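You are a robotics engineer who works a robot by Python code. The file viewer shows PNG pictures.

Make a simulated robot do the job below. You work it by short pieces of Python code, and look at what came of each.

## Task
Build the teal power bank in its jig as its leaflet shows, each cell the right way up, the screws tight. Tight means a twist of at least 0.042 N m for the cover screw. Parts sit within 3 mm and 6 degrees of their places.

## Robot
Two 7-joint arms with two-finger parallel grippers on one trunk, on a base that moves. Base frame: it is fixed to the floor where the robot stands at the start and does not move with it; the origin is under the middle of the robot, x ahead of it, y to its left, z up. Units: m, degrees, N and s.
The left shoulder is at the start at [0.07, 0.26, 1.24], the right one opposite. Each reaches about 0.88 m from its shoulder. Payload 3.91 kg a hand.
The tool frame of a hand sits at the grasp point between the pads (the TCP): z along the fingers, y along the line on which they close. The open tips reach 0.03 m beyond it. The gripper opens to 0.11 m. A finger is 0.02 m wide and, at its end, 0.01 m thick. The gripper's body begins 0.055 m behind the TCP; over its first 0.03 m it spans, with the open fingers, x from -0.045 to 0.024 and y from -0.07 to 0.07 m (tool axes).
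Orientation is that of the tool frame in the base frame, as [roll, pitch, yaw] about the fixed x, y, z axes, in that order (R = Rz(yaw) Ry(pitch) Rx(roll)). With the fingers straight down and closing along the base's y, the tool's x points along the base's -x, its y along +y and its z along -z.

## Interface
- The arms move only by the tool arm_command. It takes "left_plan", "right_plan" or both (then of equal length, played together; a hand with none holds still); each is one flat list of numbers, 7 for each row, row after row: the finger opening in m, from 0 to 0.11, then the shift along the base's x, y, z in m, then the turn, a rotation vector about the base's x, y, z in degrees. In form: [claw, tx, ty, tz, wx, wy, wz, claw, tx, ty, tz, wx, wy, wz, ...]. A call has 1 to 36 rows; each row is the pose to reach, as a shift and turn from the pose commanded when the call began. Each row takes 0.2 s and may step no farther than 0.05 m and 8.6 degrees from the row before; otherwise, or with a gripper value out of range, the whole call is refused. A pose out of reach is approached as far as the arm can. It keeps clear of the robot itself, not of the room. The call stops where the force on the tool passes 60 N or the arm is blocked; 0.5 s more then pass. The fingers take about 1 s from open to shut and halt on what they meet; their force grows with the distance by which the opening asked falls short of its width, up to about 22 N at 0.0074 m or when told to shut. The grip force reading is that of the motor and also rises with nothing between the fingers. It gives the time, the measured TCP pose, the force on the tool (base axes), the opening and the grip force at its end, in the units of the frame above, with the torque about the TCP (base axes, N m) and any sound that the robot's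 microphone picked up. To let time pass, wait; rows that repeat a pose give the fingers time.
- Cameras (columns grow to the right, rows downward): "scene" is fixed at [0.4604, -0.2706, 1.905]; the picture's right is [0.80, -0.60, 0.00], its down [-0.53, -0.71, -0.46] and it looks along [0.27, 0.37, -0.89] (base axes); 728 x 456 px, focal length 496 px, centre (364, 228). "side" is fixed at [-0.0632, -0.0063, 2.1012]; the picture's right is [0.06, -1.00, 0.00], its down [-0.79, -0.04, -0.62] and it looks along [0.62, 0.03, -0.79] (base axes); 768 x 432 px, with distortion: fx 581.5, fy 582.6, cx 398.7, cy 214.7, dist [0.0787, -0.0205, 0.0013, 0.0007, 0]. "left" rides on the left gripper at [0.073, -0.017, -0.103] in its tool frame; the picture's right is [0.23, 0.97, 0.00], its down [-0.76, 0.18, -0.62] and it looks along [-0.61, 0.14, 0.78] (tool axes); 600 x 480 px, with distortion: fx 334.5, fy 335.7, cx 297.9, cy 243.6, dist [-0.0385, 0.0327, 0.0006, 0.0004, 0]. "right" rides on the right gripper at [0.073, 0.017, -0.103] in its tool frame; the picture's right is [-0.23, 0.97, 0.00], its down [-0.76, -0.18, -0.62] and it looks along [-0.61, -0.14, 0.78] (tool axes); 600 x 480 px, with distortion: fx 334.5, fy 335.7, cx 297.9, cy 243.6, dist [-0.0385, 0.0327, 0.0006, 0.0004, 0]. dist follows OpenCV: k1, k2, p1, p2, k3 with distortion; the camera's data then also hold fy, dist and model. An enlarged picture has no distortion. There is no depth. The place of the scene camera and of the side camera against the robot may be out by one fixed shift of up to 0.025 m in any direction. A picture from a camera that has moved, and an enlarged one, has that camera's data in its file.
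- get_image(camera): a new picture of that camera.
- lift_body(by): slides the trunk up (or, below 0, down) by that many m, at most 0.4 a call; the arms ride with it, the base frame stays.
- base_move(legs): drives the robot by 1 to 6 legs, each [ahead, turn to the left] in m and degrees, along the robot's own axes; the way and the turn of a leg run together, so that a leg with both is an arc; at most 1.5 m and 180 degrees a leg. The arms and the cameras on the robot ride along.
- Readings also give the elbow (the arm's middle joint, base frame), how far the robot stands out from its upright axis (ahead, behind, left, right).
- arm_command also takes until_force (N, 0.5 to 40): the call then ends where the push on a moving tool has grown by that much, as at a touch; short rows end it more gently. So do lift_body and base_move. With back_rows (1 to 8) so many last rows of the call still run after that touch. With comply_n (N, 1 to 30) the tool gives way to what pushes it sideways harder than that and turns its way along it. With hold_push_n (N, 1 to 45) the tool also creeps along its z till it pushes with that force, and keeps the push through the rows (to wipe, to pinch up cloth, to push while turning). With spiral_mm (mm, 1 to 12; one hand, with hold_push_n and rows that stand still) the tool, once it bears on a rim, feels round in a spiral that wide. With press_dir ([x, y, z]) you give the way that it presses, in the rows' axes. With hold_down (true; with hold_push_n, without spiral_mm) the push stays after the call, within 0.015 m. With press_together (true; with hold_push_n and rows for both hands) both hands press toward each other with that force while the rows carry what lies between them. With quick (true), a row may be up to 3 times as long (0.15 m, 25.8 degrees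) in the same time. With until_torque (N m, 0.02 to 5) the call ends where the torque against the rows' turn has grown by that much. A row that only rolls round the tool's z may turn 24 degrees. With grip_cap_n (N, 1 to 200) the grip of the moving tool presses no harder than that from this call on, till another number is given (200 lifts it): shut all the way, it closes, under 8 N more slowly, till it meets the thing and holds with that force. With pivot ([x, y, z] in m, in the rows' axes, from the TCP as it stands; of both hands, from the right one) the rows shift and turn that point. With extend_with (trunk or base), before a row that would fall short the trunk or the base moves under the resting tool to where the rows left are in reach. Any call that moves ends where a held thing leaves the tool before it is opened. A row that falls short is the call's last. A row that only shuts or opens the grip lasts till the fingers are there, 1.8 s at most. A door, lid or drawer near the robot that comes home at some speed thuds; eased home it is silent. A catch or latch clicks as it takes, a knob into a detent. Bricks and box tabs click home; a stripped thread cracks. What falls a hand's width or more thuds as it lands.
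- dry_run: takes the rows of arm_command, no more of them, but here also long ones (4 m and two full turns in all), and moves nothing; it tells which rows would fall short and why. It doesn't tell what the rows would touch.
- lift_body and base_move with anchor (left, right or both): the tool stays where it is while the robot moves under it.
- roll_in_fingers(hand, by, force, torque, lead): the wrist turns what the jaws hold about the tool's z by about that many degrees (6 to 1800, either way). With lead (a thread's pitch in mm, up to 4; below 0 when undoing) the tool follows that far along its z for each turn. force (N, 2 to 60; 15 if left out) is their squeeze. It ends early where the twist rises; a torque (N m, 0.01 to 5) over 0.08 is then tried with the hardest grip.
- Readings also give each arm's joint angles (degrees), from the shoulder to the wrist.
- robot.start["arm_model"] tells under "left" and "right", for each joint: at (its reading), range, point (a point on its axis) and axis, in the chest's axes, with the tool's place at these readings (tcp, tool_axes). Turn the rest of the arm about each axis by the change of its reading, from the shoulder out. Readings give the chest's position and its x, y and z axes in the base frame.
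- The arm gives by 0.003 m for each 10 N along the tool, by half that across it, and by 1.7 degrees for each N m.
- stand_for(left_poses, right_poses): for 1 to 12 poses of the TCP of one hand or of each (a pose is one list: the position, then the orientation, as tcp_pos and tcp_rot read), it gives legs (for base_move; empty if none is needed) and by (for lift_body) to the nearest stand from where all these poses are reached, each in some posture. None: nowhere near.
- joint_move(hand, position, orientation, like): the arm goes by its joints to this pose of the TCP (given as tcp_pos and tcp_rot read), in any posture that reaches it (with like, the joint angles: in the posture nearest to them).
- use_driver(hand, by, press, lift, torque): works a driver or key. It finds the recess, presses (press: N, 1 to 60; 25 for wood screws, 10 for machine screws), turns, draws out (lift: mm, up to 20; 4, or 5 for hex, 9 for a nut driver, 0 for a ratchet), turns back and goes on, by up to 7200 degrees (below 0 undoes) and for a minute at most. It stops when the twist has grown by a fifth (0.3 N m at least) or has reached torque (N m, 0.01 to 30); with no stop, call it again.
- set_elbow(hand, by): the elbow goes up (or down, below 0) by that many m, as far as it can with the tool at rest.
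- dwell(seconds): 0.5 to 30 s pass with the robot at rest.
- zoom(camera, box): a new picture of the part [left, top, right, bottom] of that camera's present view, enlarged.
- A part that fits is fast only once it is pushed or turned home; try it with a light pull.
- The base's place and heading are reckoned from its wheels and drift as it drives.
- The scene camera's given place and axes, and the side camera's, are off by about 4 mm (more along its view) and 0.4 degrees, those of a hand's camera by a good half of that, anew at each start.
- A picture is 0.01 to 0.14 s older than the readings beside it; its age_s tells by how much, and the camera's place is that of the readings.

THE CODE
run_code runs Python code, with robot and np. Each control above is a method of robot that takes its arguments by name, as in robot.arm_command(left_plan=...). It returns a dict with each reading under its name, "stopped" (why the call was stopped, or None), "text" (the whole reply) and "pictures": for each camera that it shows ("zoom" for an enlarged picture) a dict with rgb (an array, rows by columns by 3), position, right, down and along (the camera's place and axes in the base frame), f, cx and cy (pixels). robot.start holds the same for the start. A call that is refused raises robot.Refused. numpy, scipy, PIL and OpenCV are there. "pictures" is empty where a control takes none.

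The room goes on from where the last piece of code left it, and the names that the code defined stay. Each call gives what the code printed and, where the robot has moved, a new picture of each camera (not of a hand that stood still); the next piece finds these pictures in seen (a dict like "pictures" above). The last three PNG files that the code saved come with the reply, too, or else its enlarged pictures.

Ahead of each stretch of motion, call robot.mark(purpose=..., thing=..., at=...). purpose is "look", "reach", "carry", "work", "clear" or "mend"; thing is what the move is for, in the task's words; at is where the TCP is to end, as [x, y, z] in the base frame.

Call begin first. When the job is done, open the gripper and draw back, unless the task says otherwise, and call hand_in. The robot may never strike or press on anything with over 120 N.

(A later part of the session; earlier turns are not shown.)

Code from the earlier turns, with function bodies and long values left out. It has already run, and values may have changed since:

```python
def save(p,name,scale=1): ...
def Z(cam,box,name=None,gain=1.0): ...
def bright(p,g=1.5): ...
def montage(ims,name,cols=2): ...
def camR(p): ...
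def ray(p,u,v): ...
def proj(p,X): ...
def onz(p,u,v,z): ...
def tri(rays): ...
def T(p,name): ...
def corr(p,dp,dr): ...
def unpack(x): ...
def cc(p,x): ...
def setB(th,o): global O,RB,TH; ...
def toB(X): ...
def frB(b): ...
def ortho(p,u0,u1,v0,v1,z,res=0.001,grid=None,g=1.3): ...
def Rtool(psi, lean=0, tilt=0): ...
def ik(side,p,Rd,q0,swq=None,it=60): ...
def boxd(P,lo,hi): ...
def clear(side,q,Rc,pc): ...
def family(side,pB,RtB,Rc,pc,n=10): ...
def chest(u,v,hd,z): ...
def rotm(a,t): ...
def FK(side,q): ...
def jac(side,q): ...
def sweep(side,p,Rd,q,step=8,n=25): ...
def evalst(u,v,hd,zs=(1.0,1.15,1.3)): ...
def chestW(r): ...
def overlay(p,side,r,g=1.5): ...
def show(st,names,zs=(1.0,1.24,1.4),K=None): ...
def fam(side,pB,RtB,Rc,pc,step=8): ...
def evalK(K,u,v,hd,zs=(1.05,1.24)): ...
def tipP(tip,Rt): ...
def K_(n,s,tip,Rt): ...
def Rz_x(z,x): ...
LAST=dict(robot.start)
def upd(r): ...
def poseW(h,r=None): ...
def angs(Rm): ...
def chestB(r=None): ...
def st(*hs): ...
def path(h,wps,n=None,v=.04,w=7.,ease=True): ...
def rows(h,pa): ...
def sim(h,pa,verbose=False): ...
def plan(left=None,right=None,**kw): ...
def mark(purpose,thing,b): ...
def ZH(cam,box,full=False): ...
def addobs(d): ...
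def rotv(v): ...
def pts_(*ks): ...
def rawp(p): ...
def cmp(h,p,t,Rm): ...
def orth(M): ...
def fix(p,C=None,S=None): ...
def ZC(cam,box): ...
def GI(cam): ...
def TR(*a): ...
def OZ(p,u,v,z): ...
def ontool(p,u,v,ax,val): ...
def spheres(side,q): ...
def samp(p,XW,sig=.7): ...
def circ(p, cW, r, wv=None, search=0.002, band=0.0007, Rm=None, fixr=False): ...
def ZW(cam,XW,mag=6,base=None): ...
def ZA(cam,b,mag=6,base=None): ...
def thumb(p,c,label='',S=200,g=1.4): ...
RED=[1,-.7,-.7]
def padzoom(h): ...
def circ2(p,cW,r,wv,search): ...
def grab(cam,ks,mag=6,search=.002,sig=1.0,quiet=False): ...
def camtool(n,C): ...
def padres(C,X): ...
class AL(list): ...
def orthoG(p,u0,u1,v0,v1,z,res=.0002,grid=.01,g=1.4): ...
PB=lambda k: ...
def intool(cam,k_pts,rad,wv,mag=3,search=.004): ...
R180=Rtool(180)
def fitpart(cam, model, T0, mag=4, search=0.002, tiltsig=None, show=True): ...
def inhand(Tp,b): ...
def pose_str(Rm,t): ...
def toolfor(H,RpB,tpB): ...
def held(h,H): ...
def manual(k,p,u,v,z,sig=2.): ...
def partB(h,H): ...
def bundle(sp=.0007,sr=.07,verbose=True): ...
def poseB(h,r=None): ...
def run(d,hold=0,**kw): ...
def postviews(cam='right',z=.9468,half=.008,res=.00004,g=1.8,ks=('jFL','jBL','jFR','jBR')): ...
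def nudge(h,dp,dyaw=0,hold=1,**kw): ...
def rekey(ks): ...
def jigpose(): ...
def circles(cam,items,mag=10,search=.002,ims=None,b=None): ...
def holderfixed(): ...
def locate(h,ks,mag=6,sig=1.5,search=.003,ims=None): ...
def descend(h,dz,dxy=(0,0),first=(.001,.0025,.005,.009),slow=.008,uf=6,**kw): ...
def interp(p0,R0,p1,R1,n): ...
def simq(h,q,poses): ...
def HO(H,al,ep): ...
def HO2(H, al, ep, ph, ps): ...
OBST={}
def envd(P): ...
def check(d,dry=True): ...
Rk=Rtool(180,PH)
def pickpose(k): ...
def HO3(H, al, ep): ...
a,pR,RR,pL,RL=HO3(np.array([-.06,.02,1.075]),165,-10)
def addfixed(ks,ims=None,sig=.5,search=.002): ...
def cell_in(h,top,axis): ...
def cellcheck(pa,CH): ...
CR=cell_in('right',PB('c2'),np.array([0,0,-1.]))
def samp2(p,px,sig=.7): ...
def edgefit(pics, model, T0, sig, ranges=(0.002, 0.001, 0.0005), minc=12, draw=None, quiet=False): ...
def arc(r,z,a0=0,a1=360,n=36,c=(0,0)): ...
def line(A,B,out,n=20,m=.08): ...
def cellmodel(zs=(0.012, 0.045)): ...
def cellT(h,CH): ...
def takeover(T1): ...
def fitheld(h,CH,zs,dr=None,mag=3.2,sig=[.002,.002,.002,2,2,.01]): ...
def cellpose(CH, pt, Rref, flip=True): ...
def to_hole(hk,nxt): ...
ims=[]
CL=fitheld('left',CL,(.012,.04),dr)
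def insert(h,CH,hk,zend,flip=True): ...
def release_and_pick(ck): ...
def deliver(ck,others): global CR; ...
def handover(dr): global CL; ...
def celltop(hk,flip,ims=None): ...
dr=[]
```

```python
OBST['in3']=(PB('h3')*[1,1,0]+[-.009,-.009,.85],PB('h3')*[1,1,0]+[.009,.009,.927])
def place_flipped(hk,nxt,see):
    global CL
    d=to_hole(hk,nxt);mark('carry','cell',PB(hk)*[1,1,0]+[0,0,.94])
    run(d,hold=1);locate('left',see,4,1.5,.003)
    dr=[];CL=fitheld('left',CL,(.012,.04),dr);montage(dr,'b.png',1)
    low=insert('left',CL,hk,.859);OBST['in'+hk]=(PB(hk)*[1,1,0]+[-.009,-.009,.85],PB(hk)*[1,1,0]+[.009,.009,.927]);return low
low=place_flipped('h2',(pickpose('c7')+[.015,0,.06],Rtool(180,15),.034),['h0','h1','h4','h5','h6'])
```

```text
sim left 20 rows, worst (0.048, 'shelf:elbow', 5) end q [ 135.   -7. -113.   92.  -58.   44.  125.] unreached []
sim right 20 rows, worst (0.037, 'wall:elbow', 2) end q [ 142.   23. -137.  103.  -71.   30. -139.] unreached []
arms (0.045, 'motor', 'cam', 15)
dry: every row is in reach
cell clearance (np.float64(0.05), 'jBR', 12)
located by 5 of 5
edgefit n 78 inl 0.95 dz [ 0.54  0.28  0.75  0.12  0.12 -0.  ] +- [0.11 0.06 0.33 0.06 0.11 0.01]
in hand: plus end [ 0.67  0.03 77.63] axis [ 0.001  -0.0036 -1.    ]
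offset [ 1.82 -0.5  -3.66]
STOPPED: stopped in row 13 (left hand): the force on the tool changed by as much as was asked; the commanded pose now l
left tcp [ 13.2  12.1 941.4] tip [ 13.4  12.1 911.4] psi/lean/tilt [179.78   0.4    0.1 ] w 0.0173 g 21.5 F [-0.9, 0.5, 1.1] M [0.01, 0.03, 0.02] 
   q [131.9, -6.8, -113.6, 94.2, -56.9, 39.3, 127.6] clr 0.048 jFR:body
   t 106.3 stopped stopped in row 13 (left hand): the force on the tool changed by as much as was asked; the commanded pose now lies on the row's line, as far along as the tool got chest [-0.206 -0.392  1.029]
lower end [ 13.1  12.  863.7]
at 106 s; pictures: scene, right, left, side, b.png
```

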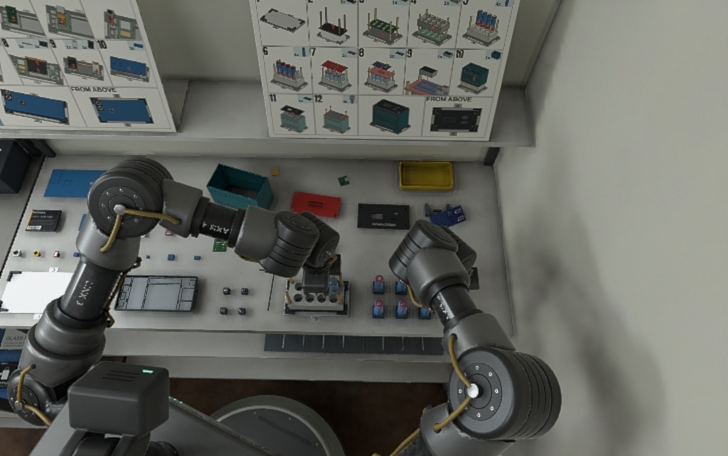

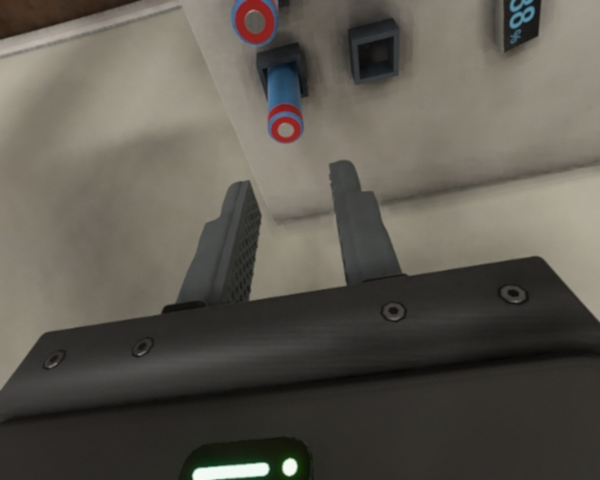

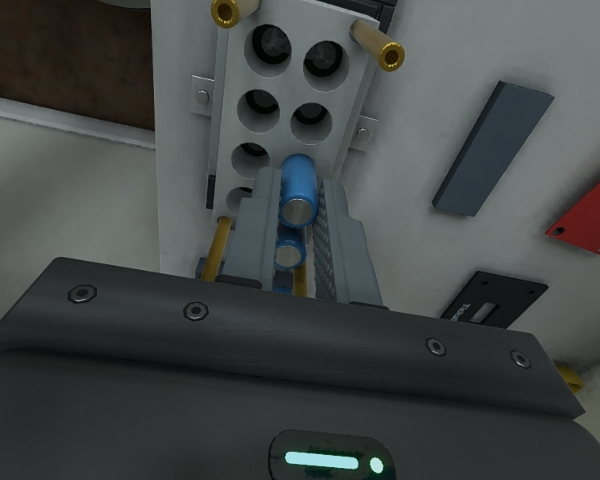

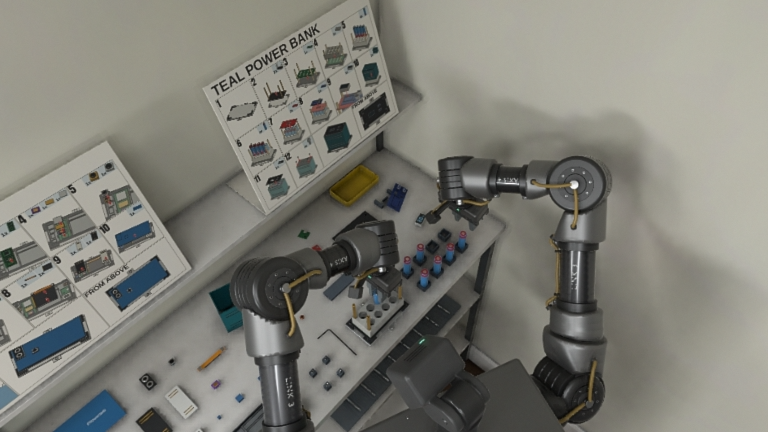

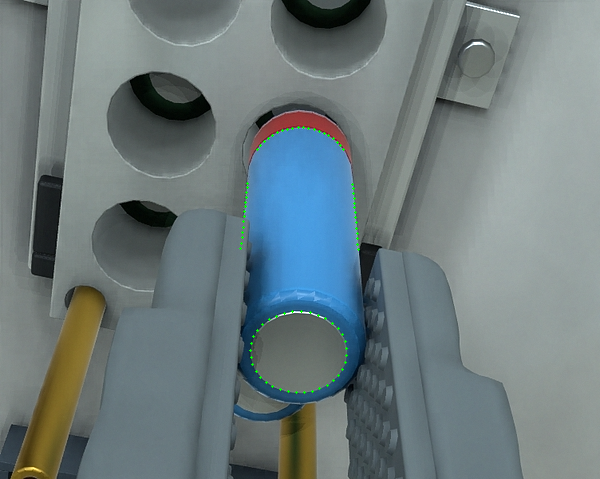

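```python
_check=check
def check(d,dry=False,lim=.01):
    import io,contextlib,re
    s=io.StringIO()
    with contextlib.redirect_stdout(s): _check(d,dry)
    t=s.getvalue();print(t,end='')
    vals=[float(x) for x in re.findall(r'worst \((-?[\d.]+)',t)]+[float(x) for x in re.findall(r'arms \((-?[\d.]+)',t)]
    assert min(vals)>=lim and all(x=='[]' for x in re.findall(r'unreached (\[.*\])',t)),'plan too tight'
assert low[2]<.866
locate('right',['c6','c7'],4,1.5,.003)
release_and_pick('c7');celltop('h2',True)
deliver('c7',['c6'])
dr=[];handover(dr);montage(dr,'a.png',2)
```

```text
located by 2 of 2
sim left 16 rows, worst (0.043, 'shelf:elbow', 10) end q [ 90.  56. -92. 134.  12.   3.  89.] unreached []
sim right 16 rows, worst (0.028, 'c4:cam', 15) end q [ 135.   10. -139.  114.  -74.   12. -119.] unreached []
arms (0.08, 'motor', 'cam', 0)
left tcp [-100.8   30.6 1066.2] tip [ -72.3   22.9 1071.4] psi/lean/tilt [164.86 100.    -0.05] w 0.0336 g 0.1 F [0.9, 0.0, -0.5] M [-0.04, 0.01, 0.01] 
   q [90.0, 55.4, -92.8, 134.3, 11.9, 2.8, 88.8] clr 0.060 shelf:elbow
right tcp [271.  -29.1 919.4] tip [288.7 -29.  895.1] psi/lean/tilt [179.82  36.1   -0.26] w 0.0169 g 22.2 F [-0.3, -1.1, 0.6] M [-0.01, 0.04, 0.02] 
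   q [134.3, 10.5, -137.9, 114.2, -74.9, 11.6, -118.6] clr 0.030 c4:cam
   t 112.8 stopped None chest [-0.206 -0.392  1.032]
h2 top [ 14.7  11.2 927.4] off [ 1.7 -0.5]
located by 1 of 1
(array([-0.0092, -0.    ,  0.013 ]), array([ 0.5892, -0.0056,  0.808 ]))
sim right 18 rows, worst (0.027, 'wall:elbow', 13) end q [122.  28. -86. 107. -48.  37. -80.] unreached []
arms (0.172, 'body', 'body', 17)
cell clearance (np.float64(0.024), 'c6', 3)
left tcp [-100.8   30.6 1066.2] tip [ -72.3   22.9 1071.4] psi/lean/tilt [164.86 100.    -0.05] w 0.0336 g 0.1 F [0.2, 0.4, 0.1] M [-0.05, 0.03, 0.03] 
   q [90.3, 55.4, -92.6, 134.3, 11.7, 2.7, 89.2] clr 0.061 shelf:elbow
right tcp [ -23.8   10.  1095.7] tip [ -43.8   15.5 1074. ] psi/lean/tilt [165.05 -43.7   -0.1 ] w 0.0172 g 21.9 F [0.7, -0.1, -0.4] M [-0.01, 0.0, 0.04] 
   q [122.9, 28.3, -87.1, 106.4, -46.3, 38.0, -79.8] clr 0.049 wall:elbow
   t 116.8 stopped None chest [-0.206 -0.391  1.027]
edgefit n 74 inl 1.00 dz [-0.93 -0.24  0.18 -0.34  0.27  0.  ] +- [0.13 0.07 0.38 0.08 0.12 0.01]
left correction [ 1.5 -0.5 -0.5]
edgefit n 73 inl 0.96 dz [ 0.72  0.28 -0.58 -0.06 -0.05 -0.  ] +- [0.12 0.06 0.35 0.07 0.11 0.01]
in hand: plus end [ 0.48  0.03 77.51] axis [ 0.0006 -0.0018 -1.    ]
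at 119 s; pictures: scene, right, left, side, a.png
```

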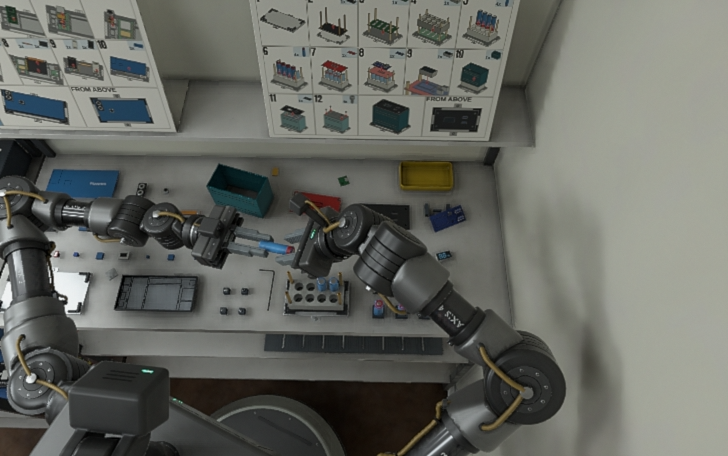

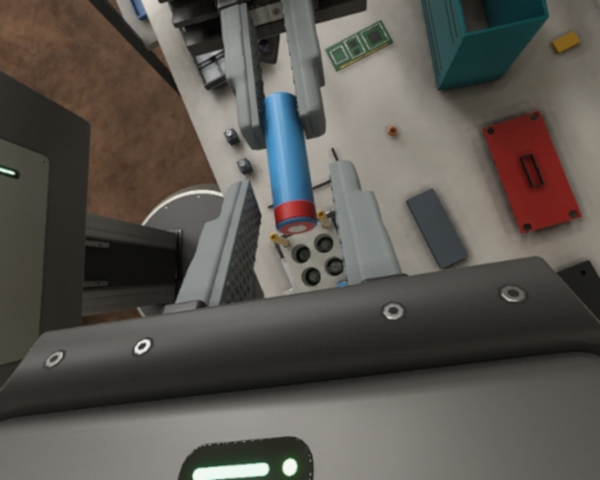

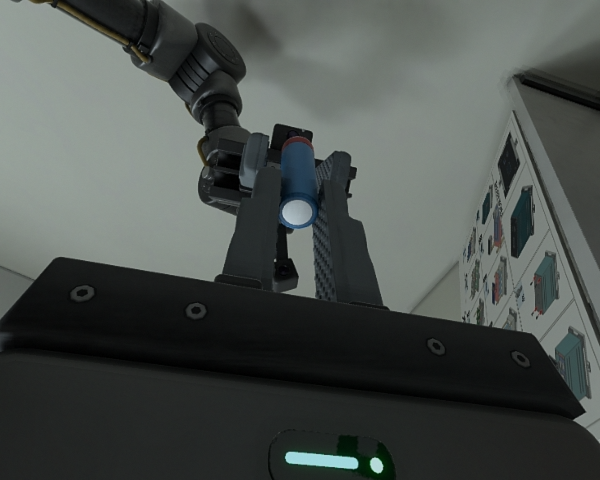

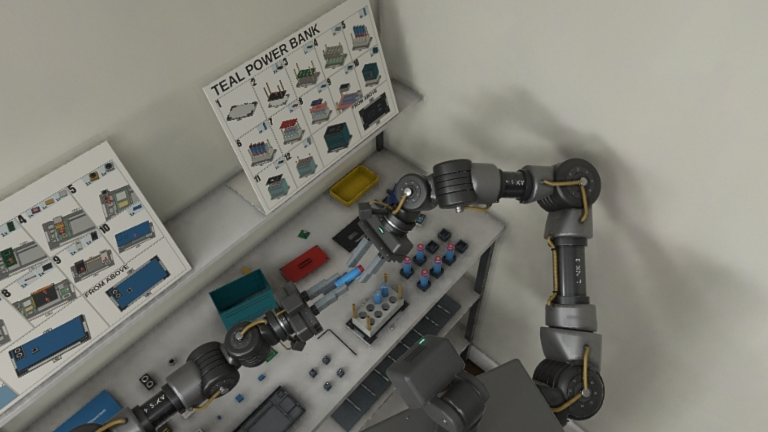

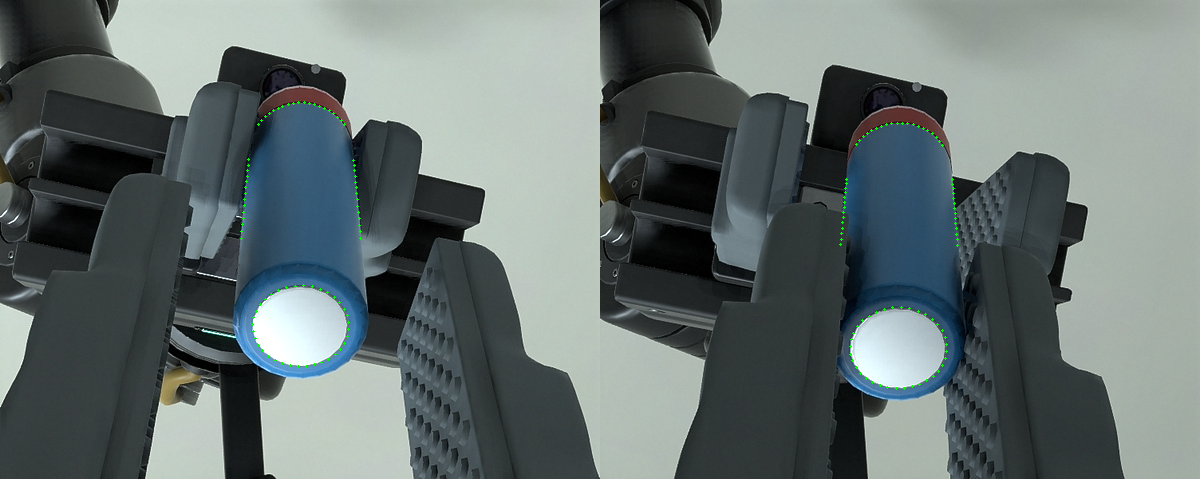

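```python
low=place_flipped('h1',(pickpose('c6')+[.02,0,.06],Rtool(180,15),.034),['h0','h4','h5','h6'])
```

```text
sim left 20 rows, worst (0.047, 'shelf:elbow', 5) end q [ 135.   -3. -111.   97.  -60.   42.  126.] unreached []
sim right 20 rows, worst (0.036, 'wall:elbow', 2) end q [ 142.   20. -132.  107.  -71.   31. -131.] unreached []
arms (0.041, 'motor', 'cam', 15)
cell clearance (np.float64(0.047), 'jBL', 12)
located by 4 of 4
edgefit n 78 inl 0.99 dz [ 0.37  0.06  0.63 -0.04  0.16 -0.  ] +- [0.11 0.05 0.32 0.06 0.11 0.01]
in hand: plus end [ 0.76 -0.06 76.88] axis [ 0.0045 -0.0022 -1.    ]
offset [ 0.64 -0.86 -5.59]
STOPPED: stopped in row 12 (left hand): the force on the tool changed by as much as was asked; the commanded pose now l
left tcp [-11.5  11.3 940.4] tip [-11.4  11.4 910.4] psi/lean/tilt [179.88   0.2   -0.2 ] w 0.0168 g 22.0 F [0.4, -0.7, 0.8] M [-0.03, -0.02, 0.01] 
   q [131.7, -3.1, -111.8, 99.7, -58.4, 36.9, 128.8] clr 0.052 jFL:body
   t 126.5 stopped stopped in row 12 (left hand): the force on the tool changed by as much as was asked; the commanded pose now lies on the row's line, as far along as the tool got chest [-0.208 -0.392  1.028]
lower end [-12.   11.5 863.5]
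at 126 s; pictures: scene, right, left, side, b.png
```

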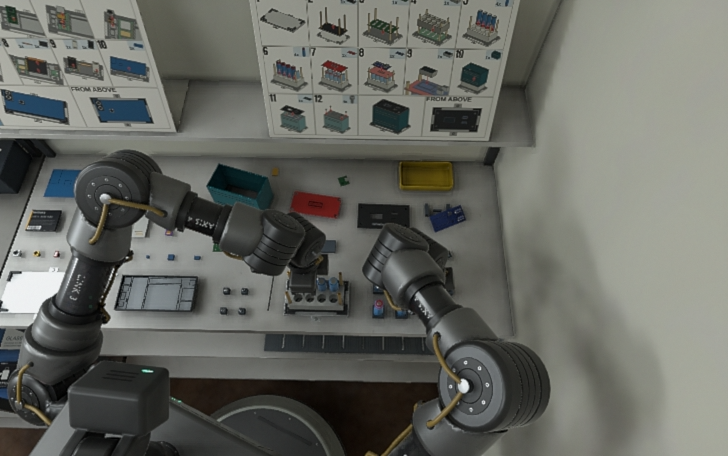

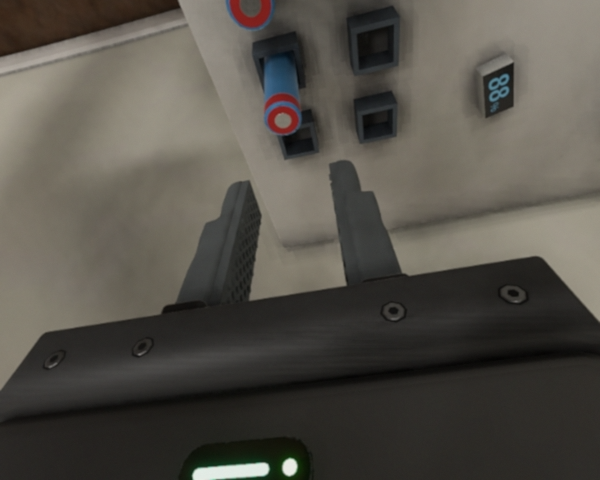

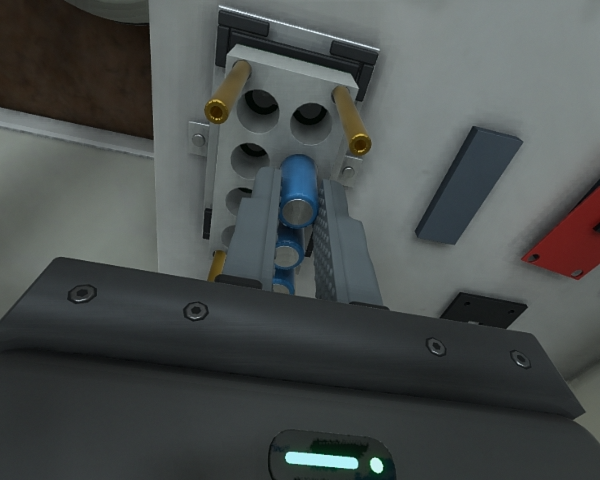

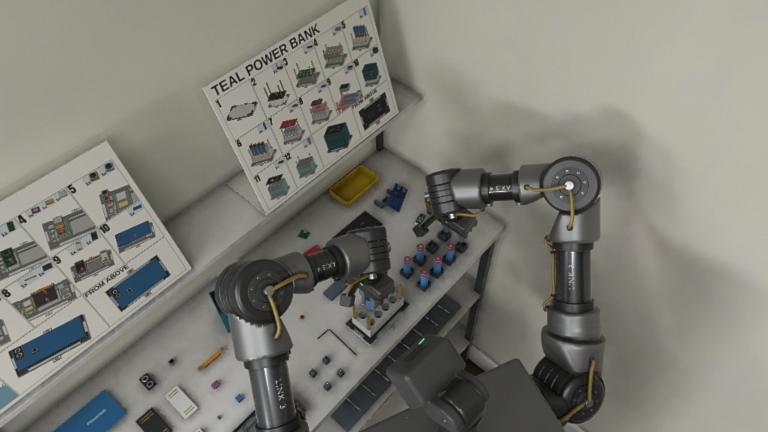

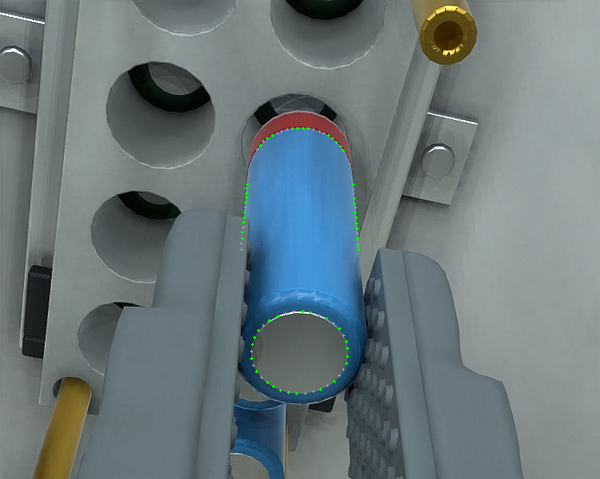

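```python
assert low[2]<.866
locate('right',['c6'],4,1.5,.003)
release_and_pick('c6');celltop('h1',True)
deliver('c6',['c5'])
dr=[];handover(dr);montage(dr,'a.png',2)
```

```text
located by 1 of 1
sim left 16 rows, worst (0.041, 'shelf:elbow', 10) end q [ 89.  55. -91. 134.  11.   3.  89.] unreached []
sim right 16 rows, worst (0.015, 'jFR:cam', 15) end q [ 134.    6. -133.  116.  -76.   15. -112.] unreached []
arms (0.06, 'motor', 'cam', 0)
left tcp [-103.5   32.3 1065.7] tip [ -74.9   24.8 1070.8] psi/lean/tilt [165.3   99.8    0.03] w 0.0331 g 0.0 F [1.3, 0.3, 0.4] M [0.0, 0.01, 0.01] 
   q [89.0, 55.9, -90.9, 134.3, 10.5, 3.0, 88.7] clr 0.063 shelf:elbow
right tcp [221.2 -29.2 919.1] tip [238.9 -29.3 894.9] psi/lean/tilt [-179.91   36.1     0.33] w 0.017 g 22.6 F [-0.5, -0.4, -0.8] M [0.0, -0.02, -0.03] 
   q [135.7, 3.8, -136.2, 116.2, -72.6, 16.4, -111.9] clr 0.014 jFR:cam
   t 133.0 stopped None chest [-0.207 -0.39   1.03 ]
h1 top [-10.4  11.5 927.7] off [ 1.6 -0.3]
located by 1 of 1
(array([-0.0096, -0.    ,  0.0118]), array([0.5892, 0.0071, 0.8079]))
sim right 18 rows, worst (0.019, 'jFR:cam', 0) end q [123.  28. -88. 106. -45.  38. -80.] unreached []
arms (0.172, 'body', 'body', 17)
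cell clearance (np.float64(0.029), 'c5', 1)
left tcp [-103.5   32.4 1065.5] tip [ -74.9   24.9 1070.6] psi/lean/tilt [165.3   99.8    0.02] w 0.0331 g 0.2 F [0.7, -0.9, 0.5] M [0.03, 0.0, 0.02] 
   q [89.1, 55.9, -90.8, 134.3, 10.5, 3.0, 88.9] clr 0.062 shelf:elbow
right tcp [ -28.9   14.  1093.4] tip [ -49.2   19.1 1071.9] psi/lean/tilt [165.3  -44.1    0.31] w 0.017 g 21.6 F [0.0, 0.2, -0.3] M [0.0, -0.03, 0.01] 
   q [122.9, 27.6, -88.2, 106.0, -44.7, 38.1, -79.2] clr 0.052 wall:elbow
   t 137.1 stopped None chest [-0.206 -0.39   1.029]
edgefit n 69 inl 0.97 dz [-1.09 -0.73  0.68  0.5   0.27  0.  ] +- [0.14 0.07 0.4  0.08 0.13 0.01]
left correction [-1.   0.2 -1.2]
edgefit n 72 inl 0.93 dz [ 0.04  0.09 -0.42 -0.16 -0.43 -0.  ] +- [0.12 0.06 0.35 0.07 0.11 0.01]
in hand: plus end [ 0.41  0.07 77.18] axis [-0.0067 -0.0029 -1.    ]
at 139 s; pictures: scene, right, left, side, a.png
```

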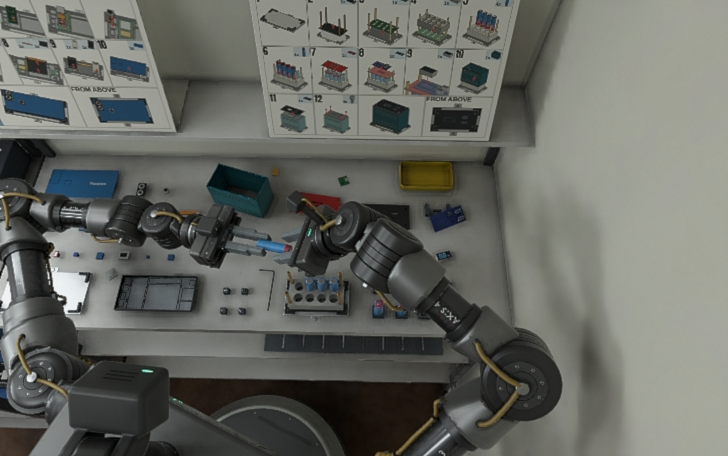

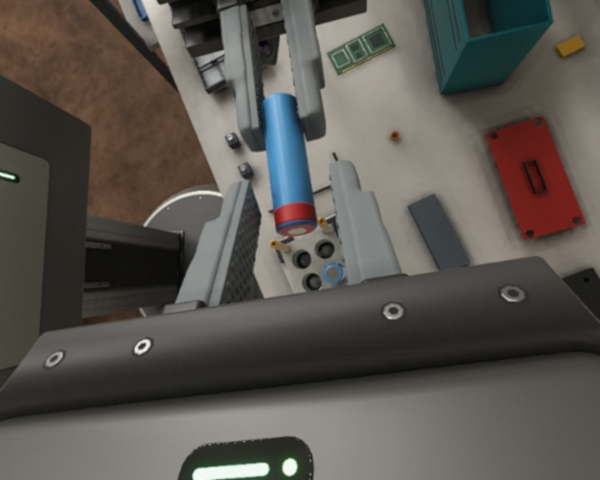

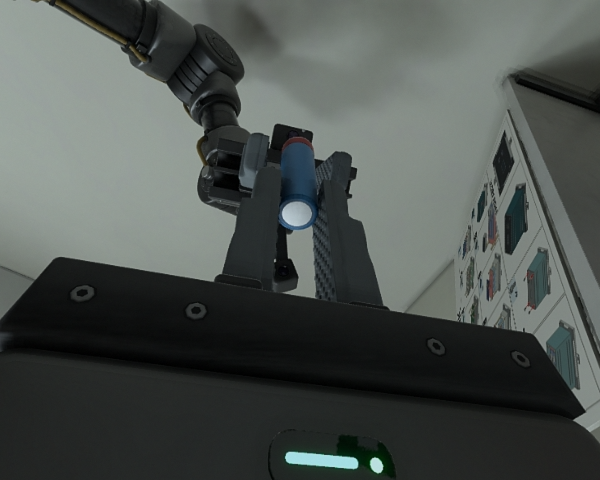

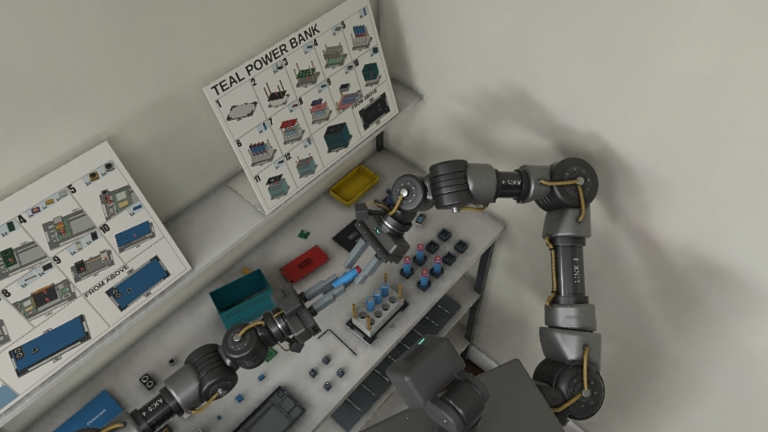

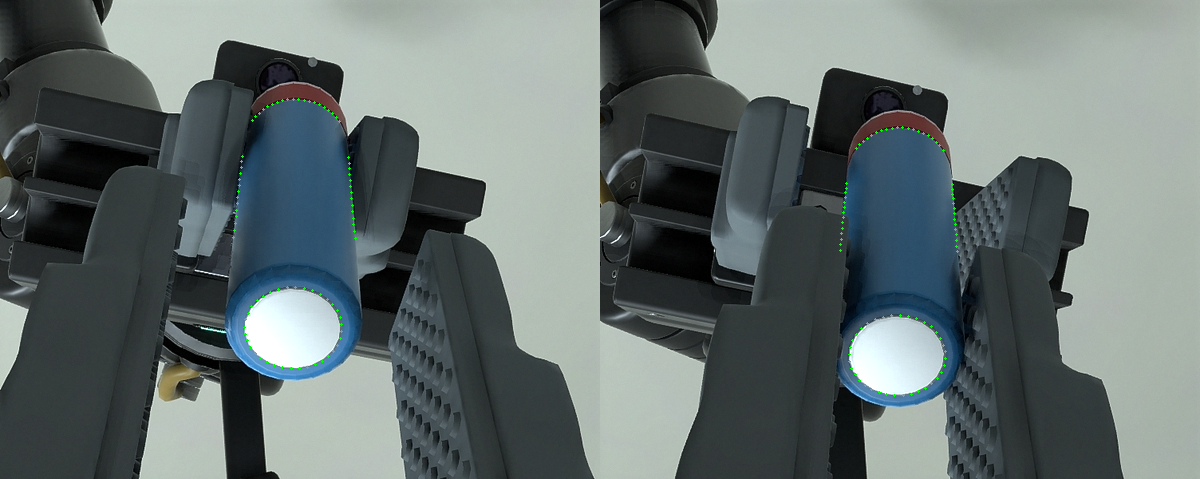

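```python
tp,Rt=cellpose(CL,PB('h0')*[1,1,0]+[.0005,0,.904],R180)
pl,Rl=poseB('left');pr,Rr=poseB('right');c=PB('c1')
L_=[(pl+[-.005,0,0],Rl,None,.004),([-.085,.025,1.065],Rtool(170,60)),(tp+[-.005,0,.075],Rtool(180,8)),(tp+[0,0,.05],Rt),(tp+[0,0,.02],Rt,None,.025),(tp,Rt,None,.01)]
R_=[(pr-a*.03+[0,0,.01],Rr,None,.025),([.14,0.01,1.08],Rtool(175,-15)),([c[0],c[1],.985],R180,.032)]
d=plan(left=L_,right=R_,w=7.5);check(d);cellcheck(d['left'][:-6],CL)
mark('carry','cell',PB('h0')*[1,1,0]+[0,0,.94])
run(d,hold=1);locate('left',['h4','jFL','jBL','boltB','boltF'],4,1.5,.003)
dr=[];CL=fitheld('left',CL,(.012,.04),dr);montage(dr,'b.png',1);st('left')
p,Rm=poseB('left');print((PB('h0')-p-Rm@CL[0])*1e3)
```

```text
sim left 20 rows, worst (0.047, 'shelf:elbow', 5) end q [ 135.    2. -108.  102.  -62.   40.  127.] unreached []
sim right 20 rows, worst (0.04, 'wall:elbow', 3) end q [ 137.   17. -129.   94.  -65.   42. -132.] unreached []
arms (0.046, 'motor', 'cam', 15)
cell clearance (np.float64(0.035), 'jBL', 13)
located by 4 of 5
edgefit n 77 inl 0.99 dz [ 0.28  0.1   0.63  0.01  0.21 -0.  ] +- [0.11 0.06 0.33 0.06 0.11 0.01]
in hand: plus end [ 0.64 -0.09 76.55] axis [-0.0025 -0.002  -1.    ]
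left tcp [-35.6  11.6 980.4] tip [-35.6  11.4 950.4] psi/lean/tilt [179.96  -0.11   0.51] w 0.017 g 22.2 F [-0.2, -0.4, -0.1] M [-0.01, -0.01, 0.0] 
   q [135.4, 1.1, -109.4, 101.8, -61.2, 41.1, 127.1] clr 0.086 jBL:body
   t 143.6 stopped None chest [-0.206 -0.391  1.031]
[ -0.6465   0.9124 -13.2159]
at 144 s; pictures: scene, right, left, side, b.png
```

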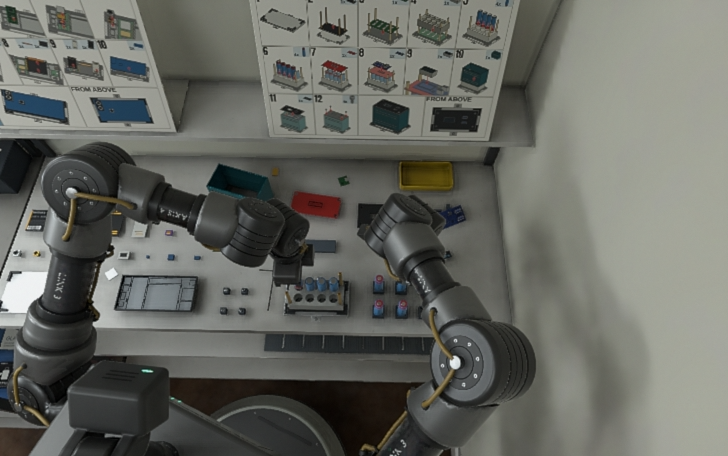

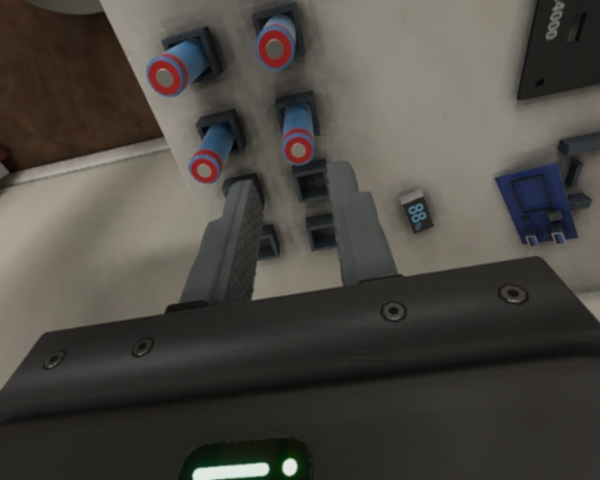

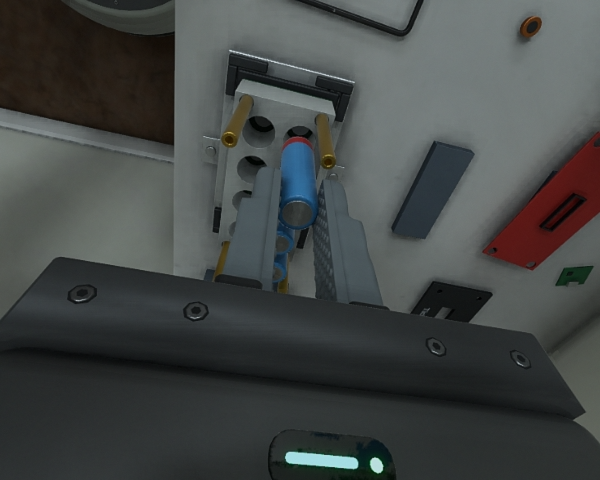

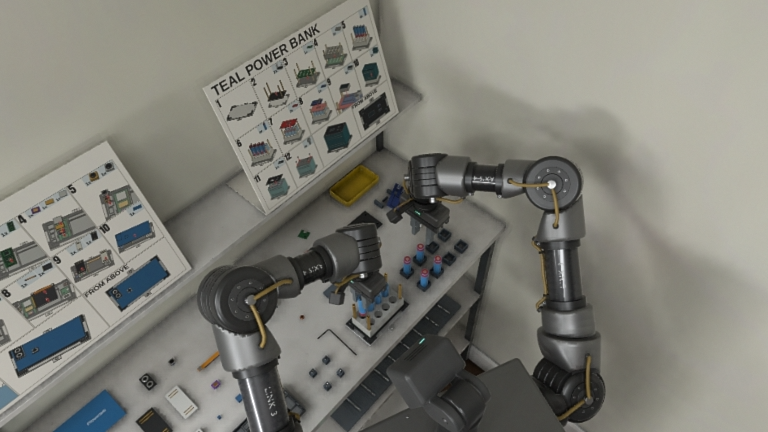

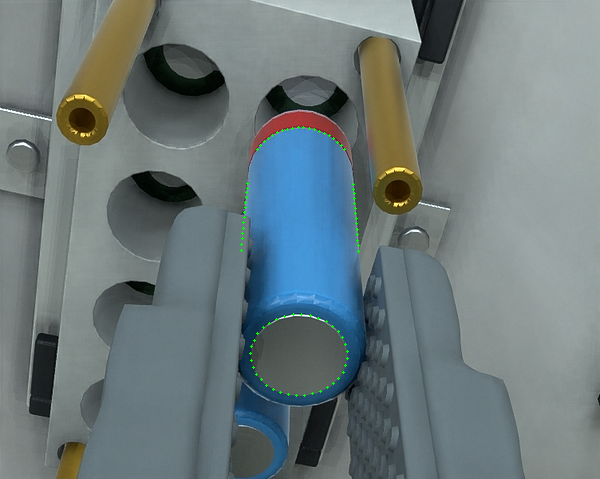

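```python
locate('right',['c0','c1','c4','c5'],4,1.5,.003)
RD1=ZA('right',[.283,.103,.86],8);RBL1=ZA('right',[.30,.2,.86],4)
LR1=ZA('left',[-.017,.236,.859],2.5)
low=insert('left',CL,'h0',.859)
montage([bright(RD1),bright(RBL1),bright(LR1)],'a.png',3)
```

```text
located by 4 of 4
offset [ -0.63   0.91 -13.22]
STOPPED: stopped in row 14 (left hand): the force on the tool changed by as much as was asked; the commanded pose now l
left tcp [-36.4  12.4 940.7] tip [-36.5  12.2 910.7] psi/lean/tilt [179.98  -0.1    0.4 ] w 0.017 g 21.7 F [0.2, -0.3, 1.2] M [0.02, 0.01, -0.01] 
   q [130.9, 1.2, -109.9, 104.6, -60.3, 35.2, 129.2] clr 0.047 jBL:body
   t 147.1 stopped stopped in row 14 (left hand): the force on the tool changed by as much as was asked; the commanded pose now lies on the row's line, as far along as the tool got chest [-0.206 -0.391  1.031]
lower end [-37.2  11.8 864.1]
at 147 s; pictures: scene, left, side, a.png
```

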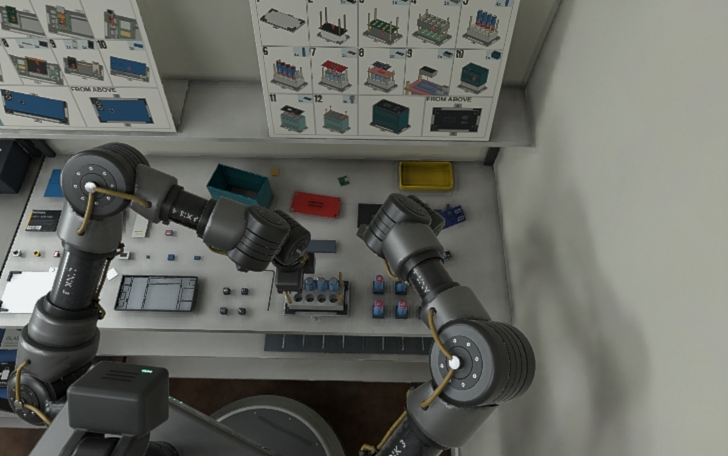

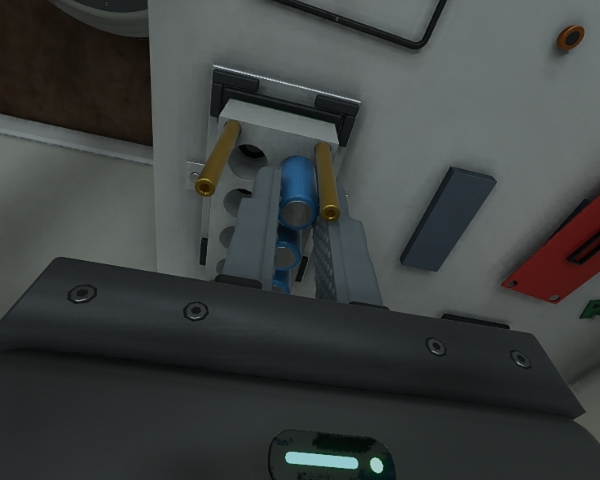

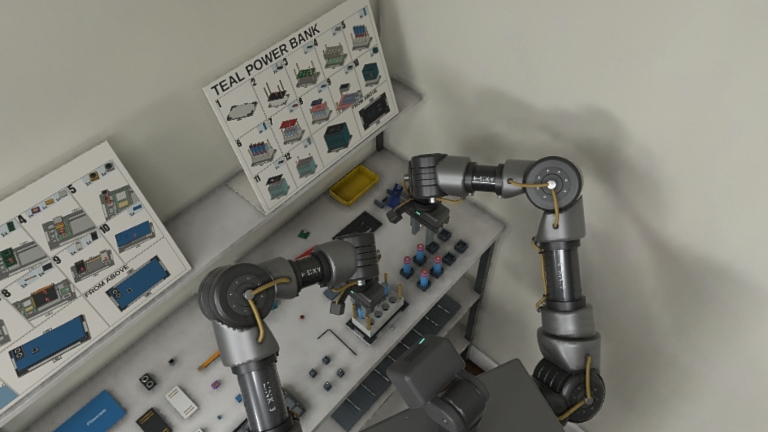

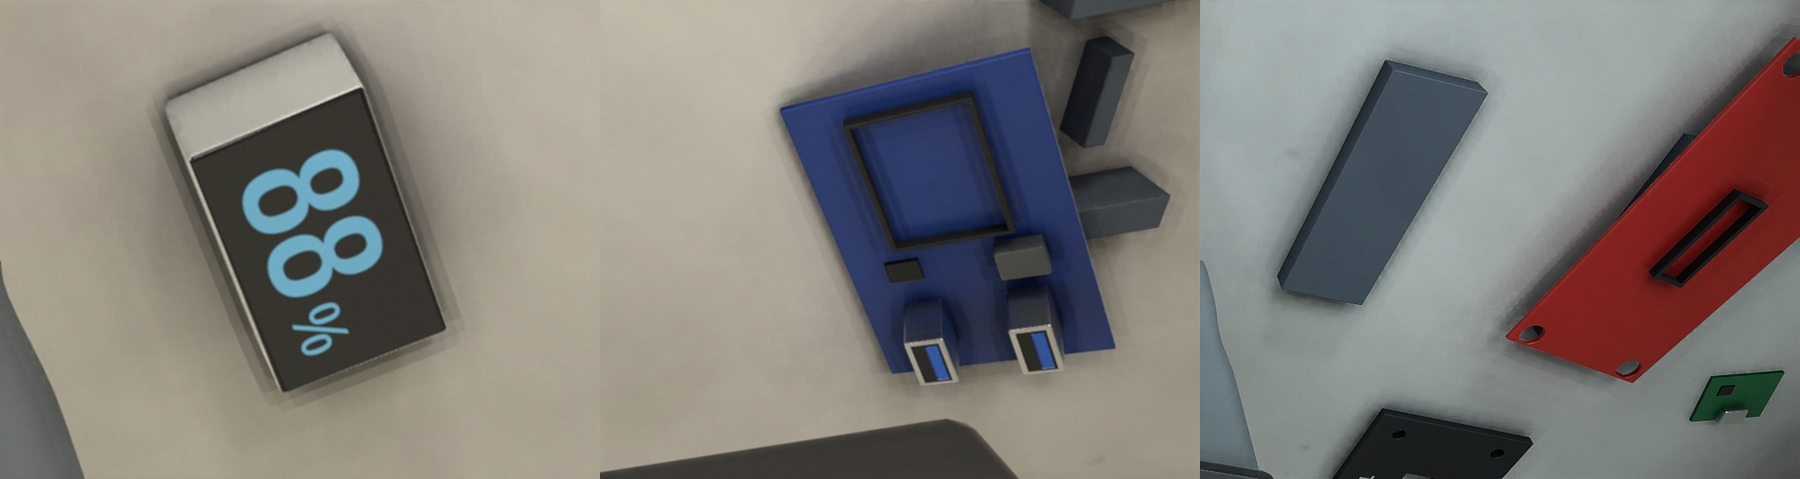

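```python
OBST['inh0']=(PB('h0')*[1,1,0]+[-.009,-.009,.85],PB('h0')*[1,1,0]+[.009,.009,.927])
p,Rm=poseB('left');mark('clear','cell',p+[0,0,.05])
run({'left':[(p,Rm,.03),(p,Rm,.032),(p+[0.0003,0,.012],Rm,.032),(p+[0.0005,0,.04],Rm,.032)]})
p,Rm=poseB('left');Rpark=Rtool(180,45);ppark=tipP([-.23,-.01,.975],Rpark)
def uppick(ck): c=PB(ck);return np.array([c[0],c[1],.9135-.0105+.03])
pk=uppick('c1');mark('reach','cell',pk)
d=plan(left=[(p+[0,0,.025],Rm),(ppark,Rpark,.1)],right=[(pk+[0,0,.02],R180,.032,.01),(pk,R180,.032,.007)]);check(d)
run(d);run({'right':[(pk,R180,.02),(pk,R180,.006)]},hold=2);st()
ims=[]
for k in('h0','h1','h2','h3'): celltop(k,True,ims)
dr=[];CU=fitheld('right',(np.array([0,0,.0195]),np.array([0,0,1.])),(.016,.05),dr)
montage(ims,'a.png',8);montage(dr+[bright(ZA('left',[0,0,.9],3.5),1.8)],'b.png')
```

```text
sim left 9 rows, worst (0.079, 'shelf:elbow', 4) end q [ 165.   55. -146.  143.  -22.   23.  118.] unreached [6, 7, 8]
sim right 9 rows, worst (0.072, 'c1:body', 8) end q [ 131.   19. -127.   98.  -63.   35. -128.] unreached []
arms (0.054, 'motor', 'cam', 0)
Traceback (most recent call last):
  File "code78", line 8, in <module>
    d=plan(left=[(p+[0,0,.025],Rm),(ppark,Rpark,.1)],right=[(pk+[0,0,.02],R180,.032,.01),(pk,R180,.032,.007)]);check(d)
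                                                                                                               ~~~~~^^^
  File "code73", line 9, in check
    assert min(vals)>=lim and all(x=='[]' for x in re.findall(r'unreached (\[.*\])',t)),'plan too tight'
           ^^^^^^^^^^^^^^^^^^^^^^^^^^^^^^^^^^^^^^^^^^^^^^^^^^^^^^^^^^^^^^^^^^^^^^^^^^^^
AssertionError: plan too tight
at 149 s; pictures: scene, left, side
```

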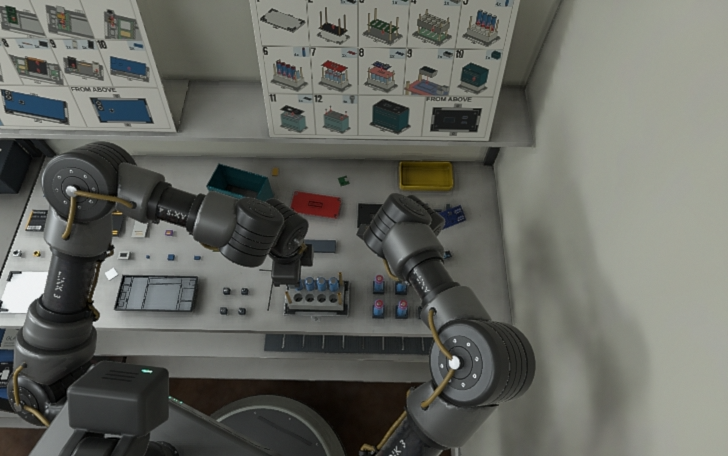

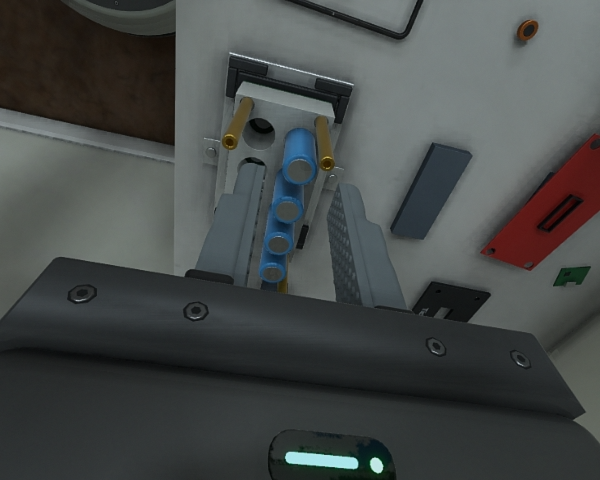

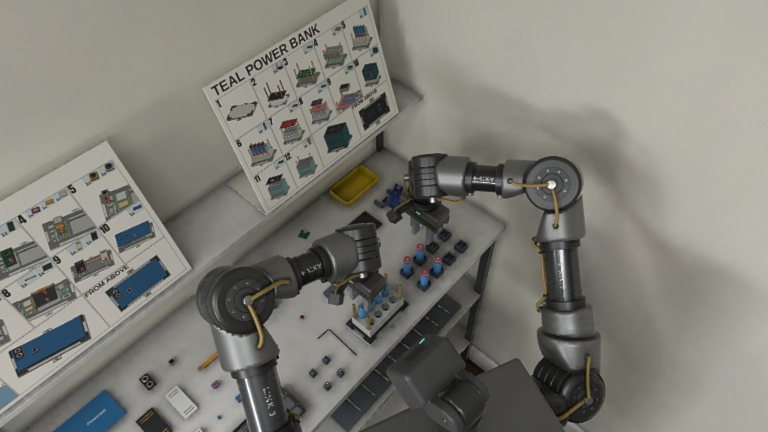

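```python
Rpark=Rtool(165,40);ppark=tipP([-.225,.035,.975],Rpark)
d=plan(left=[(p+[0,0,.025],Rm),(ppark,Rpark,.1)],right=[(pk+[0,0,.02],R180,.032,.01),(pk,R180,.032,.007)]);check(d,True)
run(d);run({'right':[(pk,R180,.02),(pk,R180,.006)]},hold=2);st()
ims=[]
for k in('h0','h1','h2','h3'): celltop(k,True,ims)
dr=[];CU=fitheld('right',(np.array([0,0,.0195]),np.array([0,0,1.])),(.016,.05),dr)
montage(ims,'a.png',8);montage(dr+[bright(ZA('left',[0,0,.9],3.5),1.8)],'b.png')
```

```text
sim left 9 rows, worst (0.075, 'shelf:elbow', 4) end q [ 132.   63. -103.  137.  -48.   30.  103.] unreached []
sim right 9 rows, worst (0.072, 'c1:body', 8) end q [ 131.   19. -127.   98.  -63.   35. -128.] unreached []
arms (0.054, 'motor', 'cam', 0)
dry: every row is in reach
left tcp [-245.2   41.5  996.4] tip [-226.4   36.5  973.5] psi/lean/tilt [165.15  40.2   -0.06] w 0.0994 g 0.1 F [-0.6, -0.8, 0.7] M [-0.01, 0.03, 0.02] 
   q [132.4, 63.2, -103.6, 136.5, -47.3, 29.7, 103.1] clr 0.105 shelf:j6
right tcp [185.2  25.4 933.1] tip [185.2  25.5 903.1] psi/lean/tilt [-179.82    0.     -0.1 ] w 0.0171 g 21.3 F [0.7, -0.2, 0.3] M [0.03, -0.03, 0.01] 
   q [131.0, 18.7, -127.1, 98.1, -62.9, 35.0, -128.6] clr 0.072 c1:body
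   t 152.1 stopped None chest [-0.206 -0.39   1.03 ]
h0 top [-36.4  12.4 927.8] off [0.6 0.7]
h1 top [-10.5  11.5 927.8] off [ 1.5 -0.3]
h2 top [ 14.6  11.4 927.6] off [ 1.6 -0.2]
h3 top [ 39.6  12.2 927.6] off [1.6 0.5]
edgefit n 65 inl 1.00 dz [ 0.71  0.3  -2.29  0.74 -0.56  0.  ] +- [0.24 0.07 0.41 0.19 0.54 0.01]
in hand: plus end [ 0.17  0.19 17.39] axis [-0.0097 -0.0128  0.9999]
at 152 s; pictures: scene, right, left, side, a.png, b.png
```

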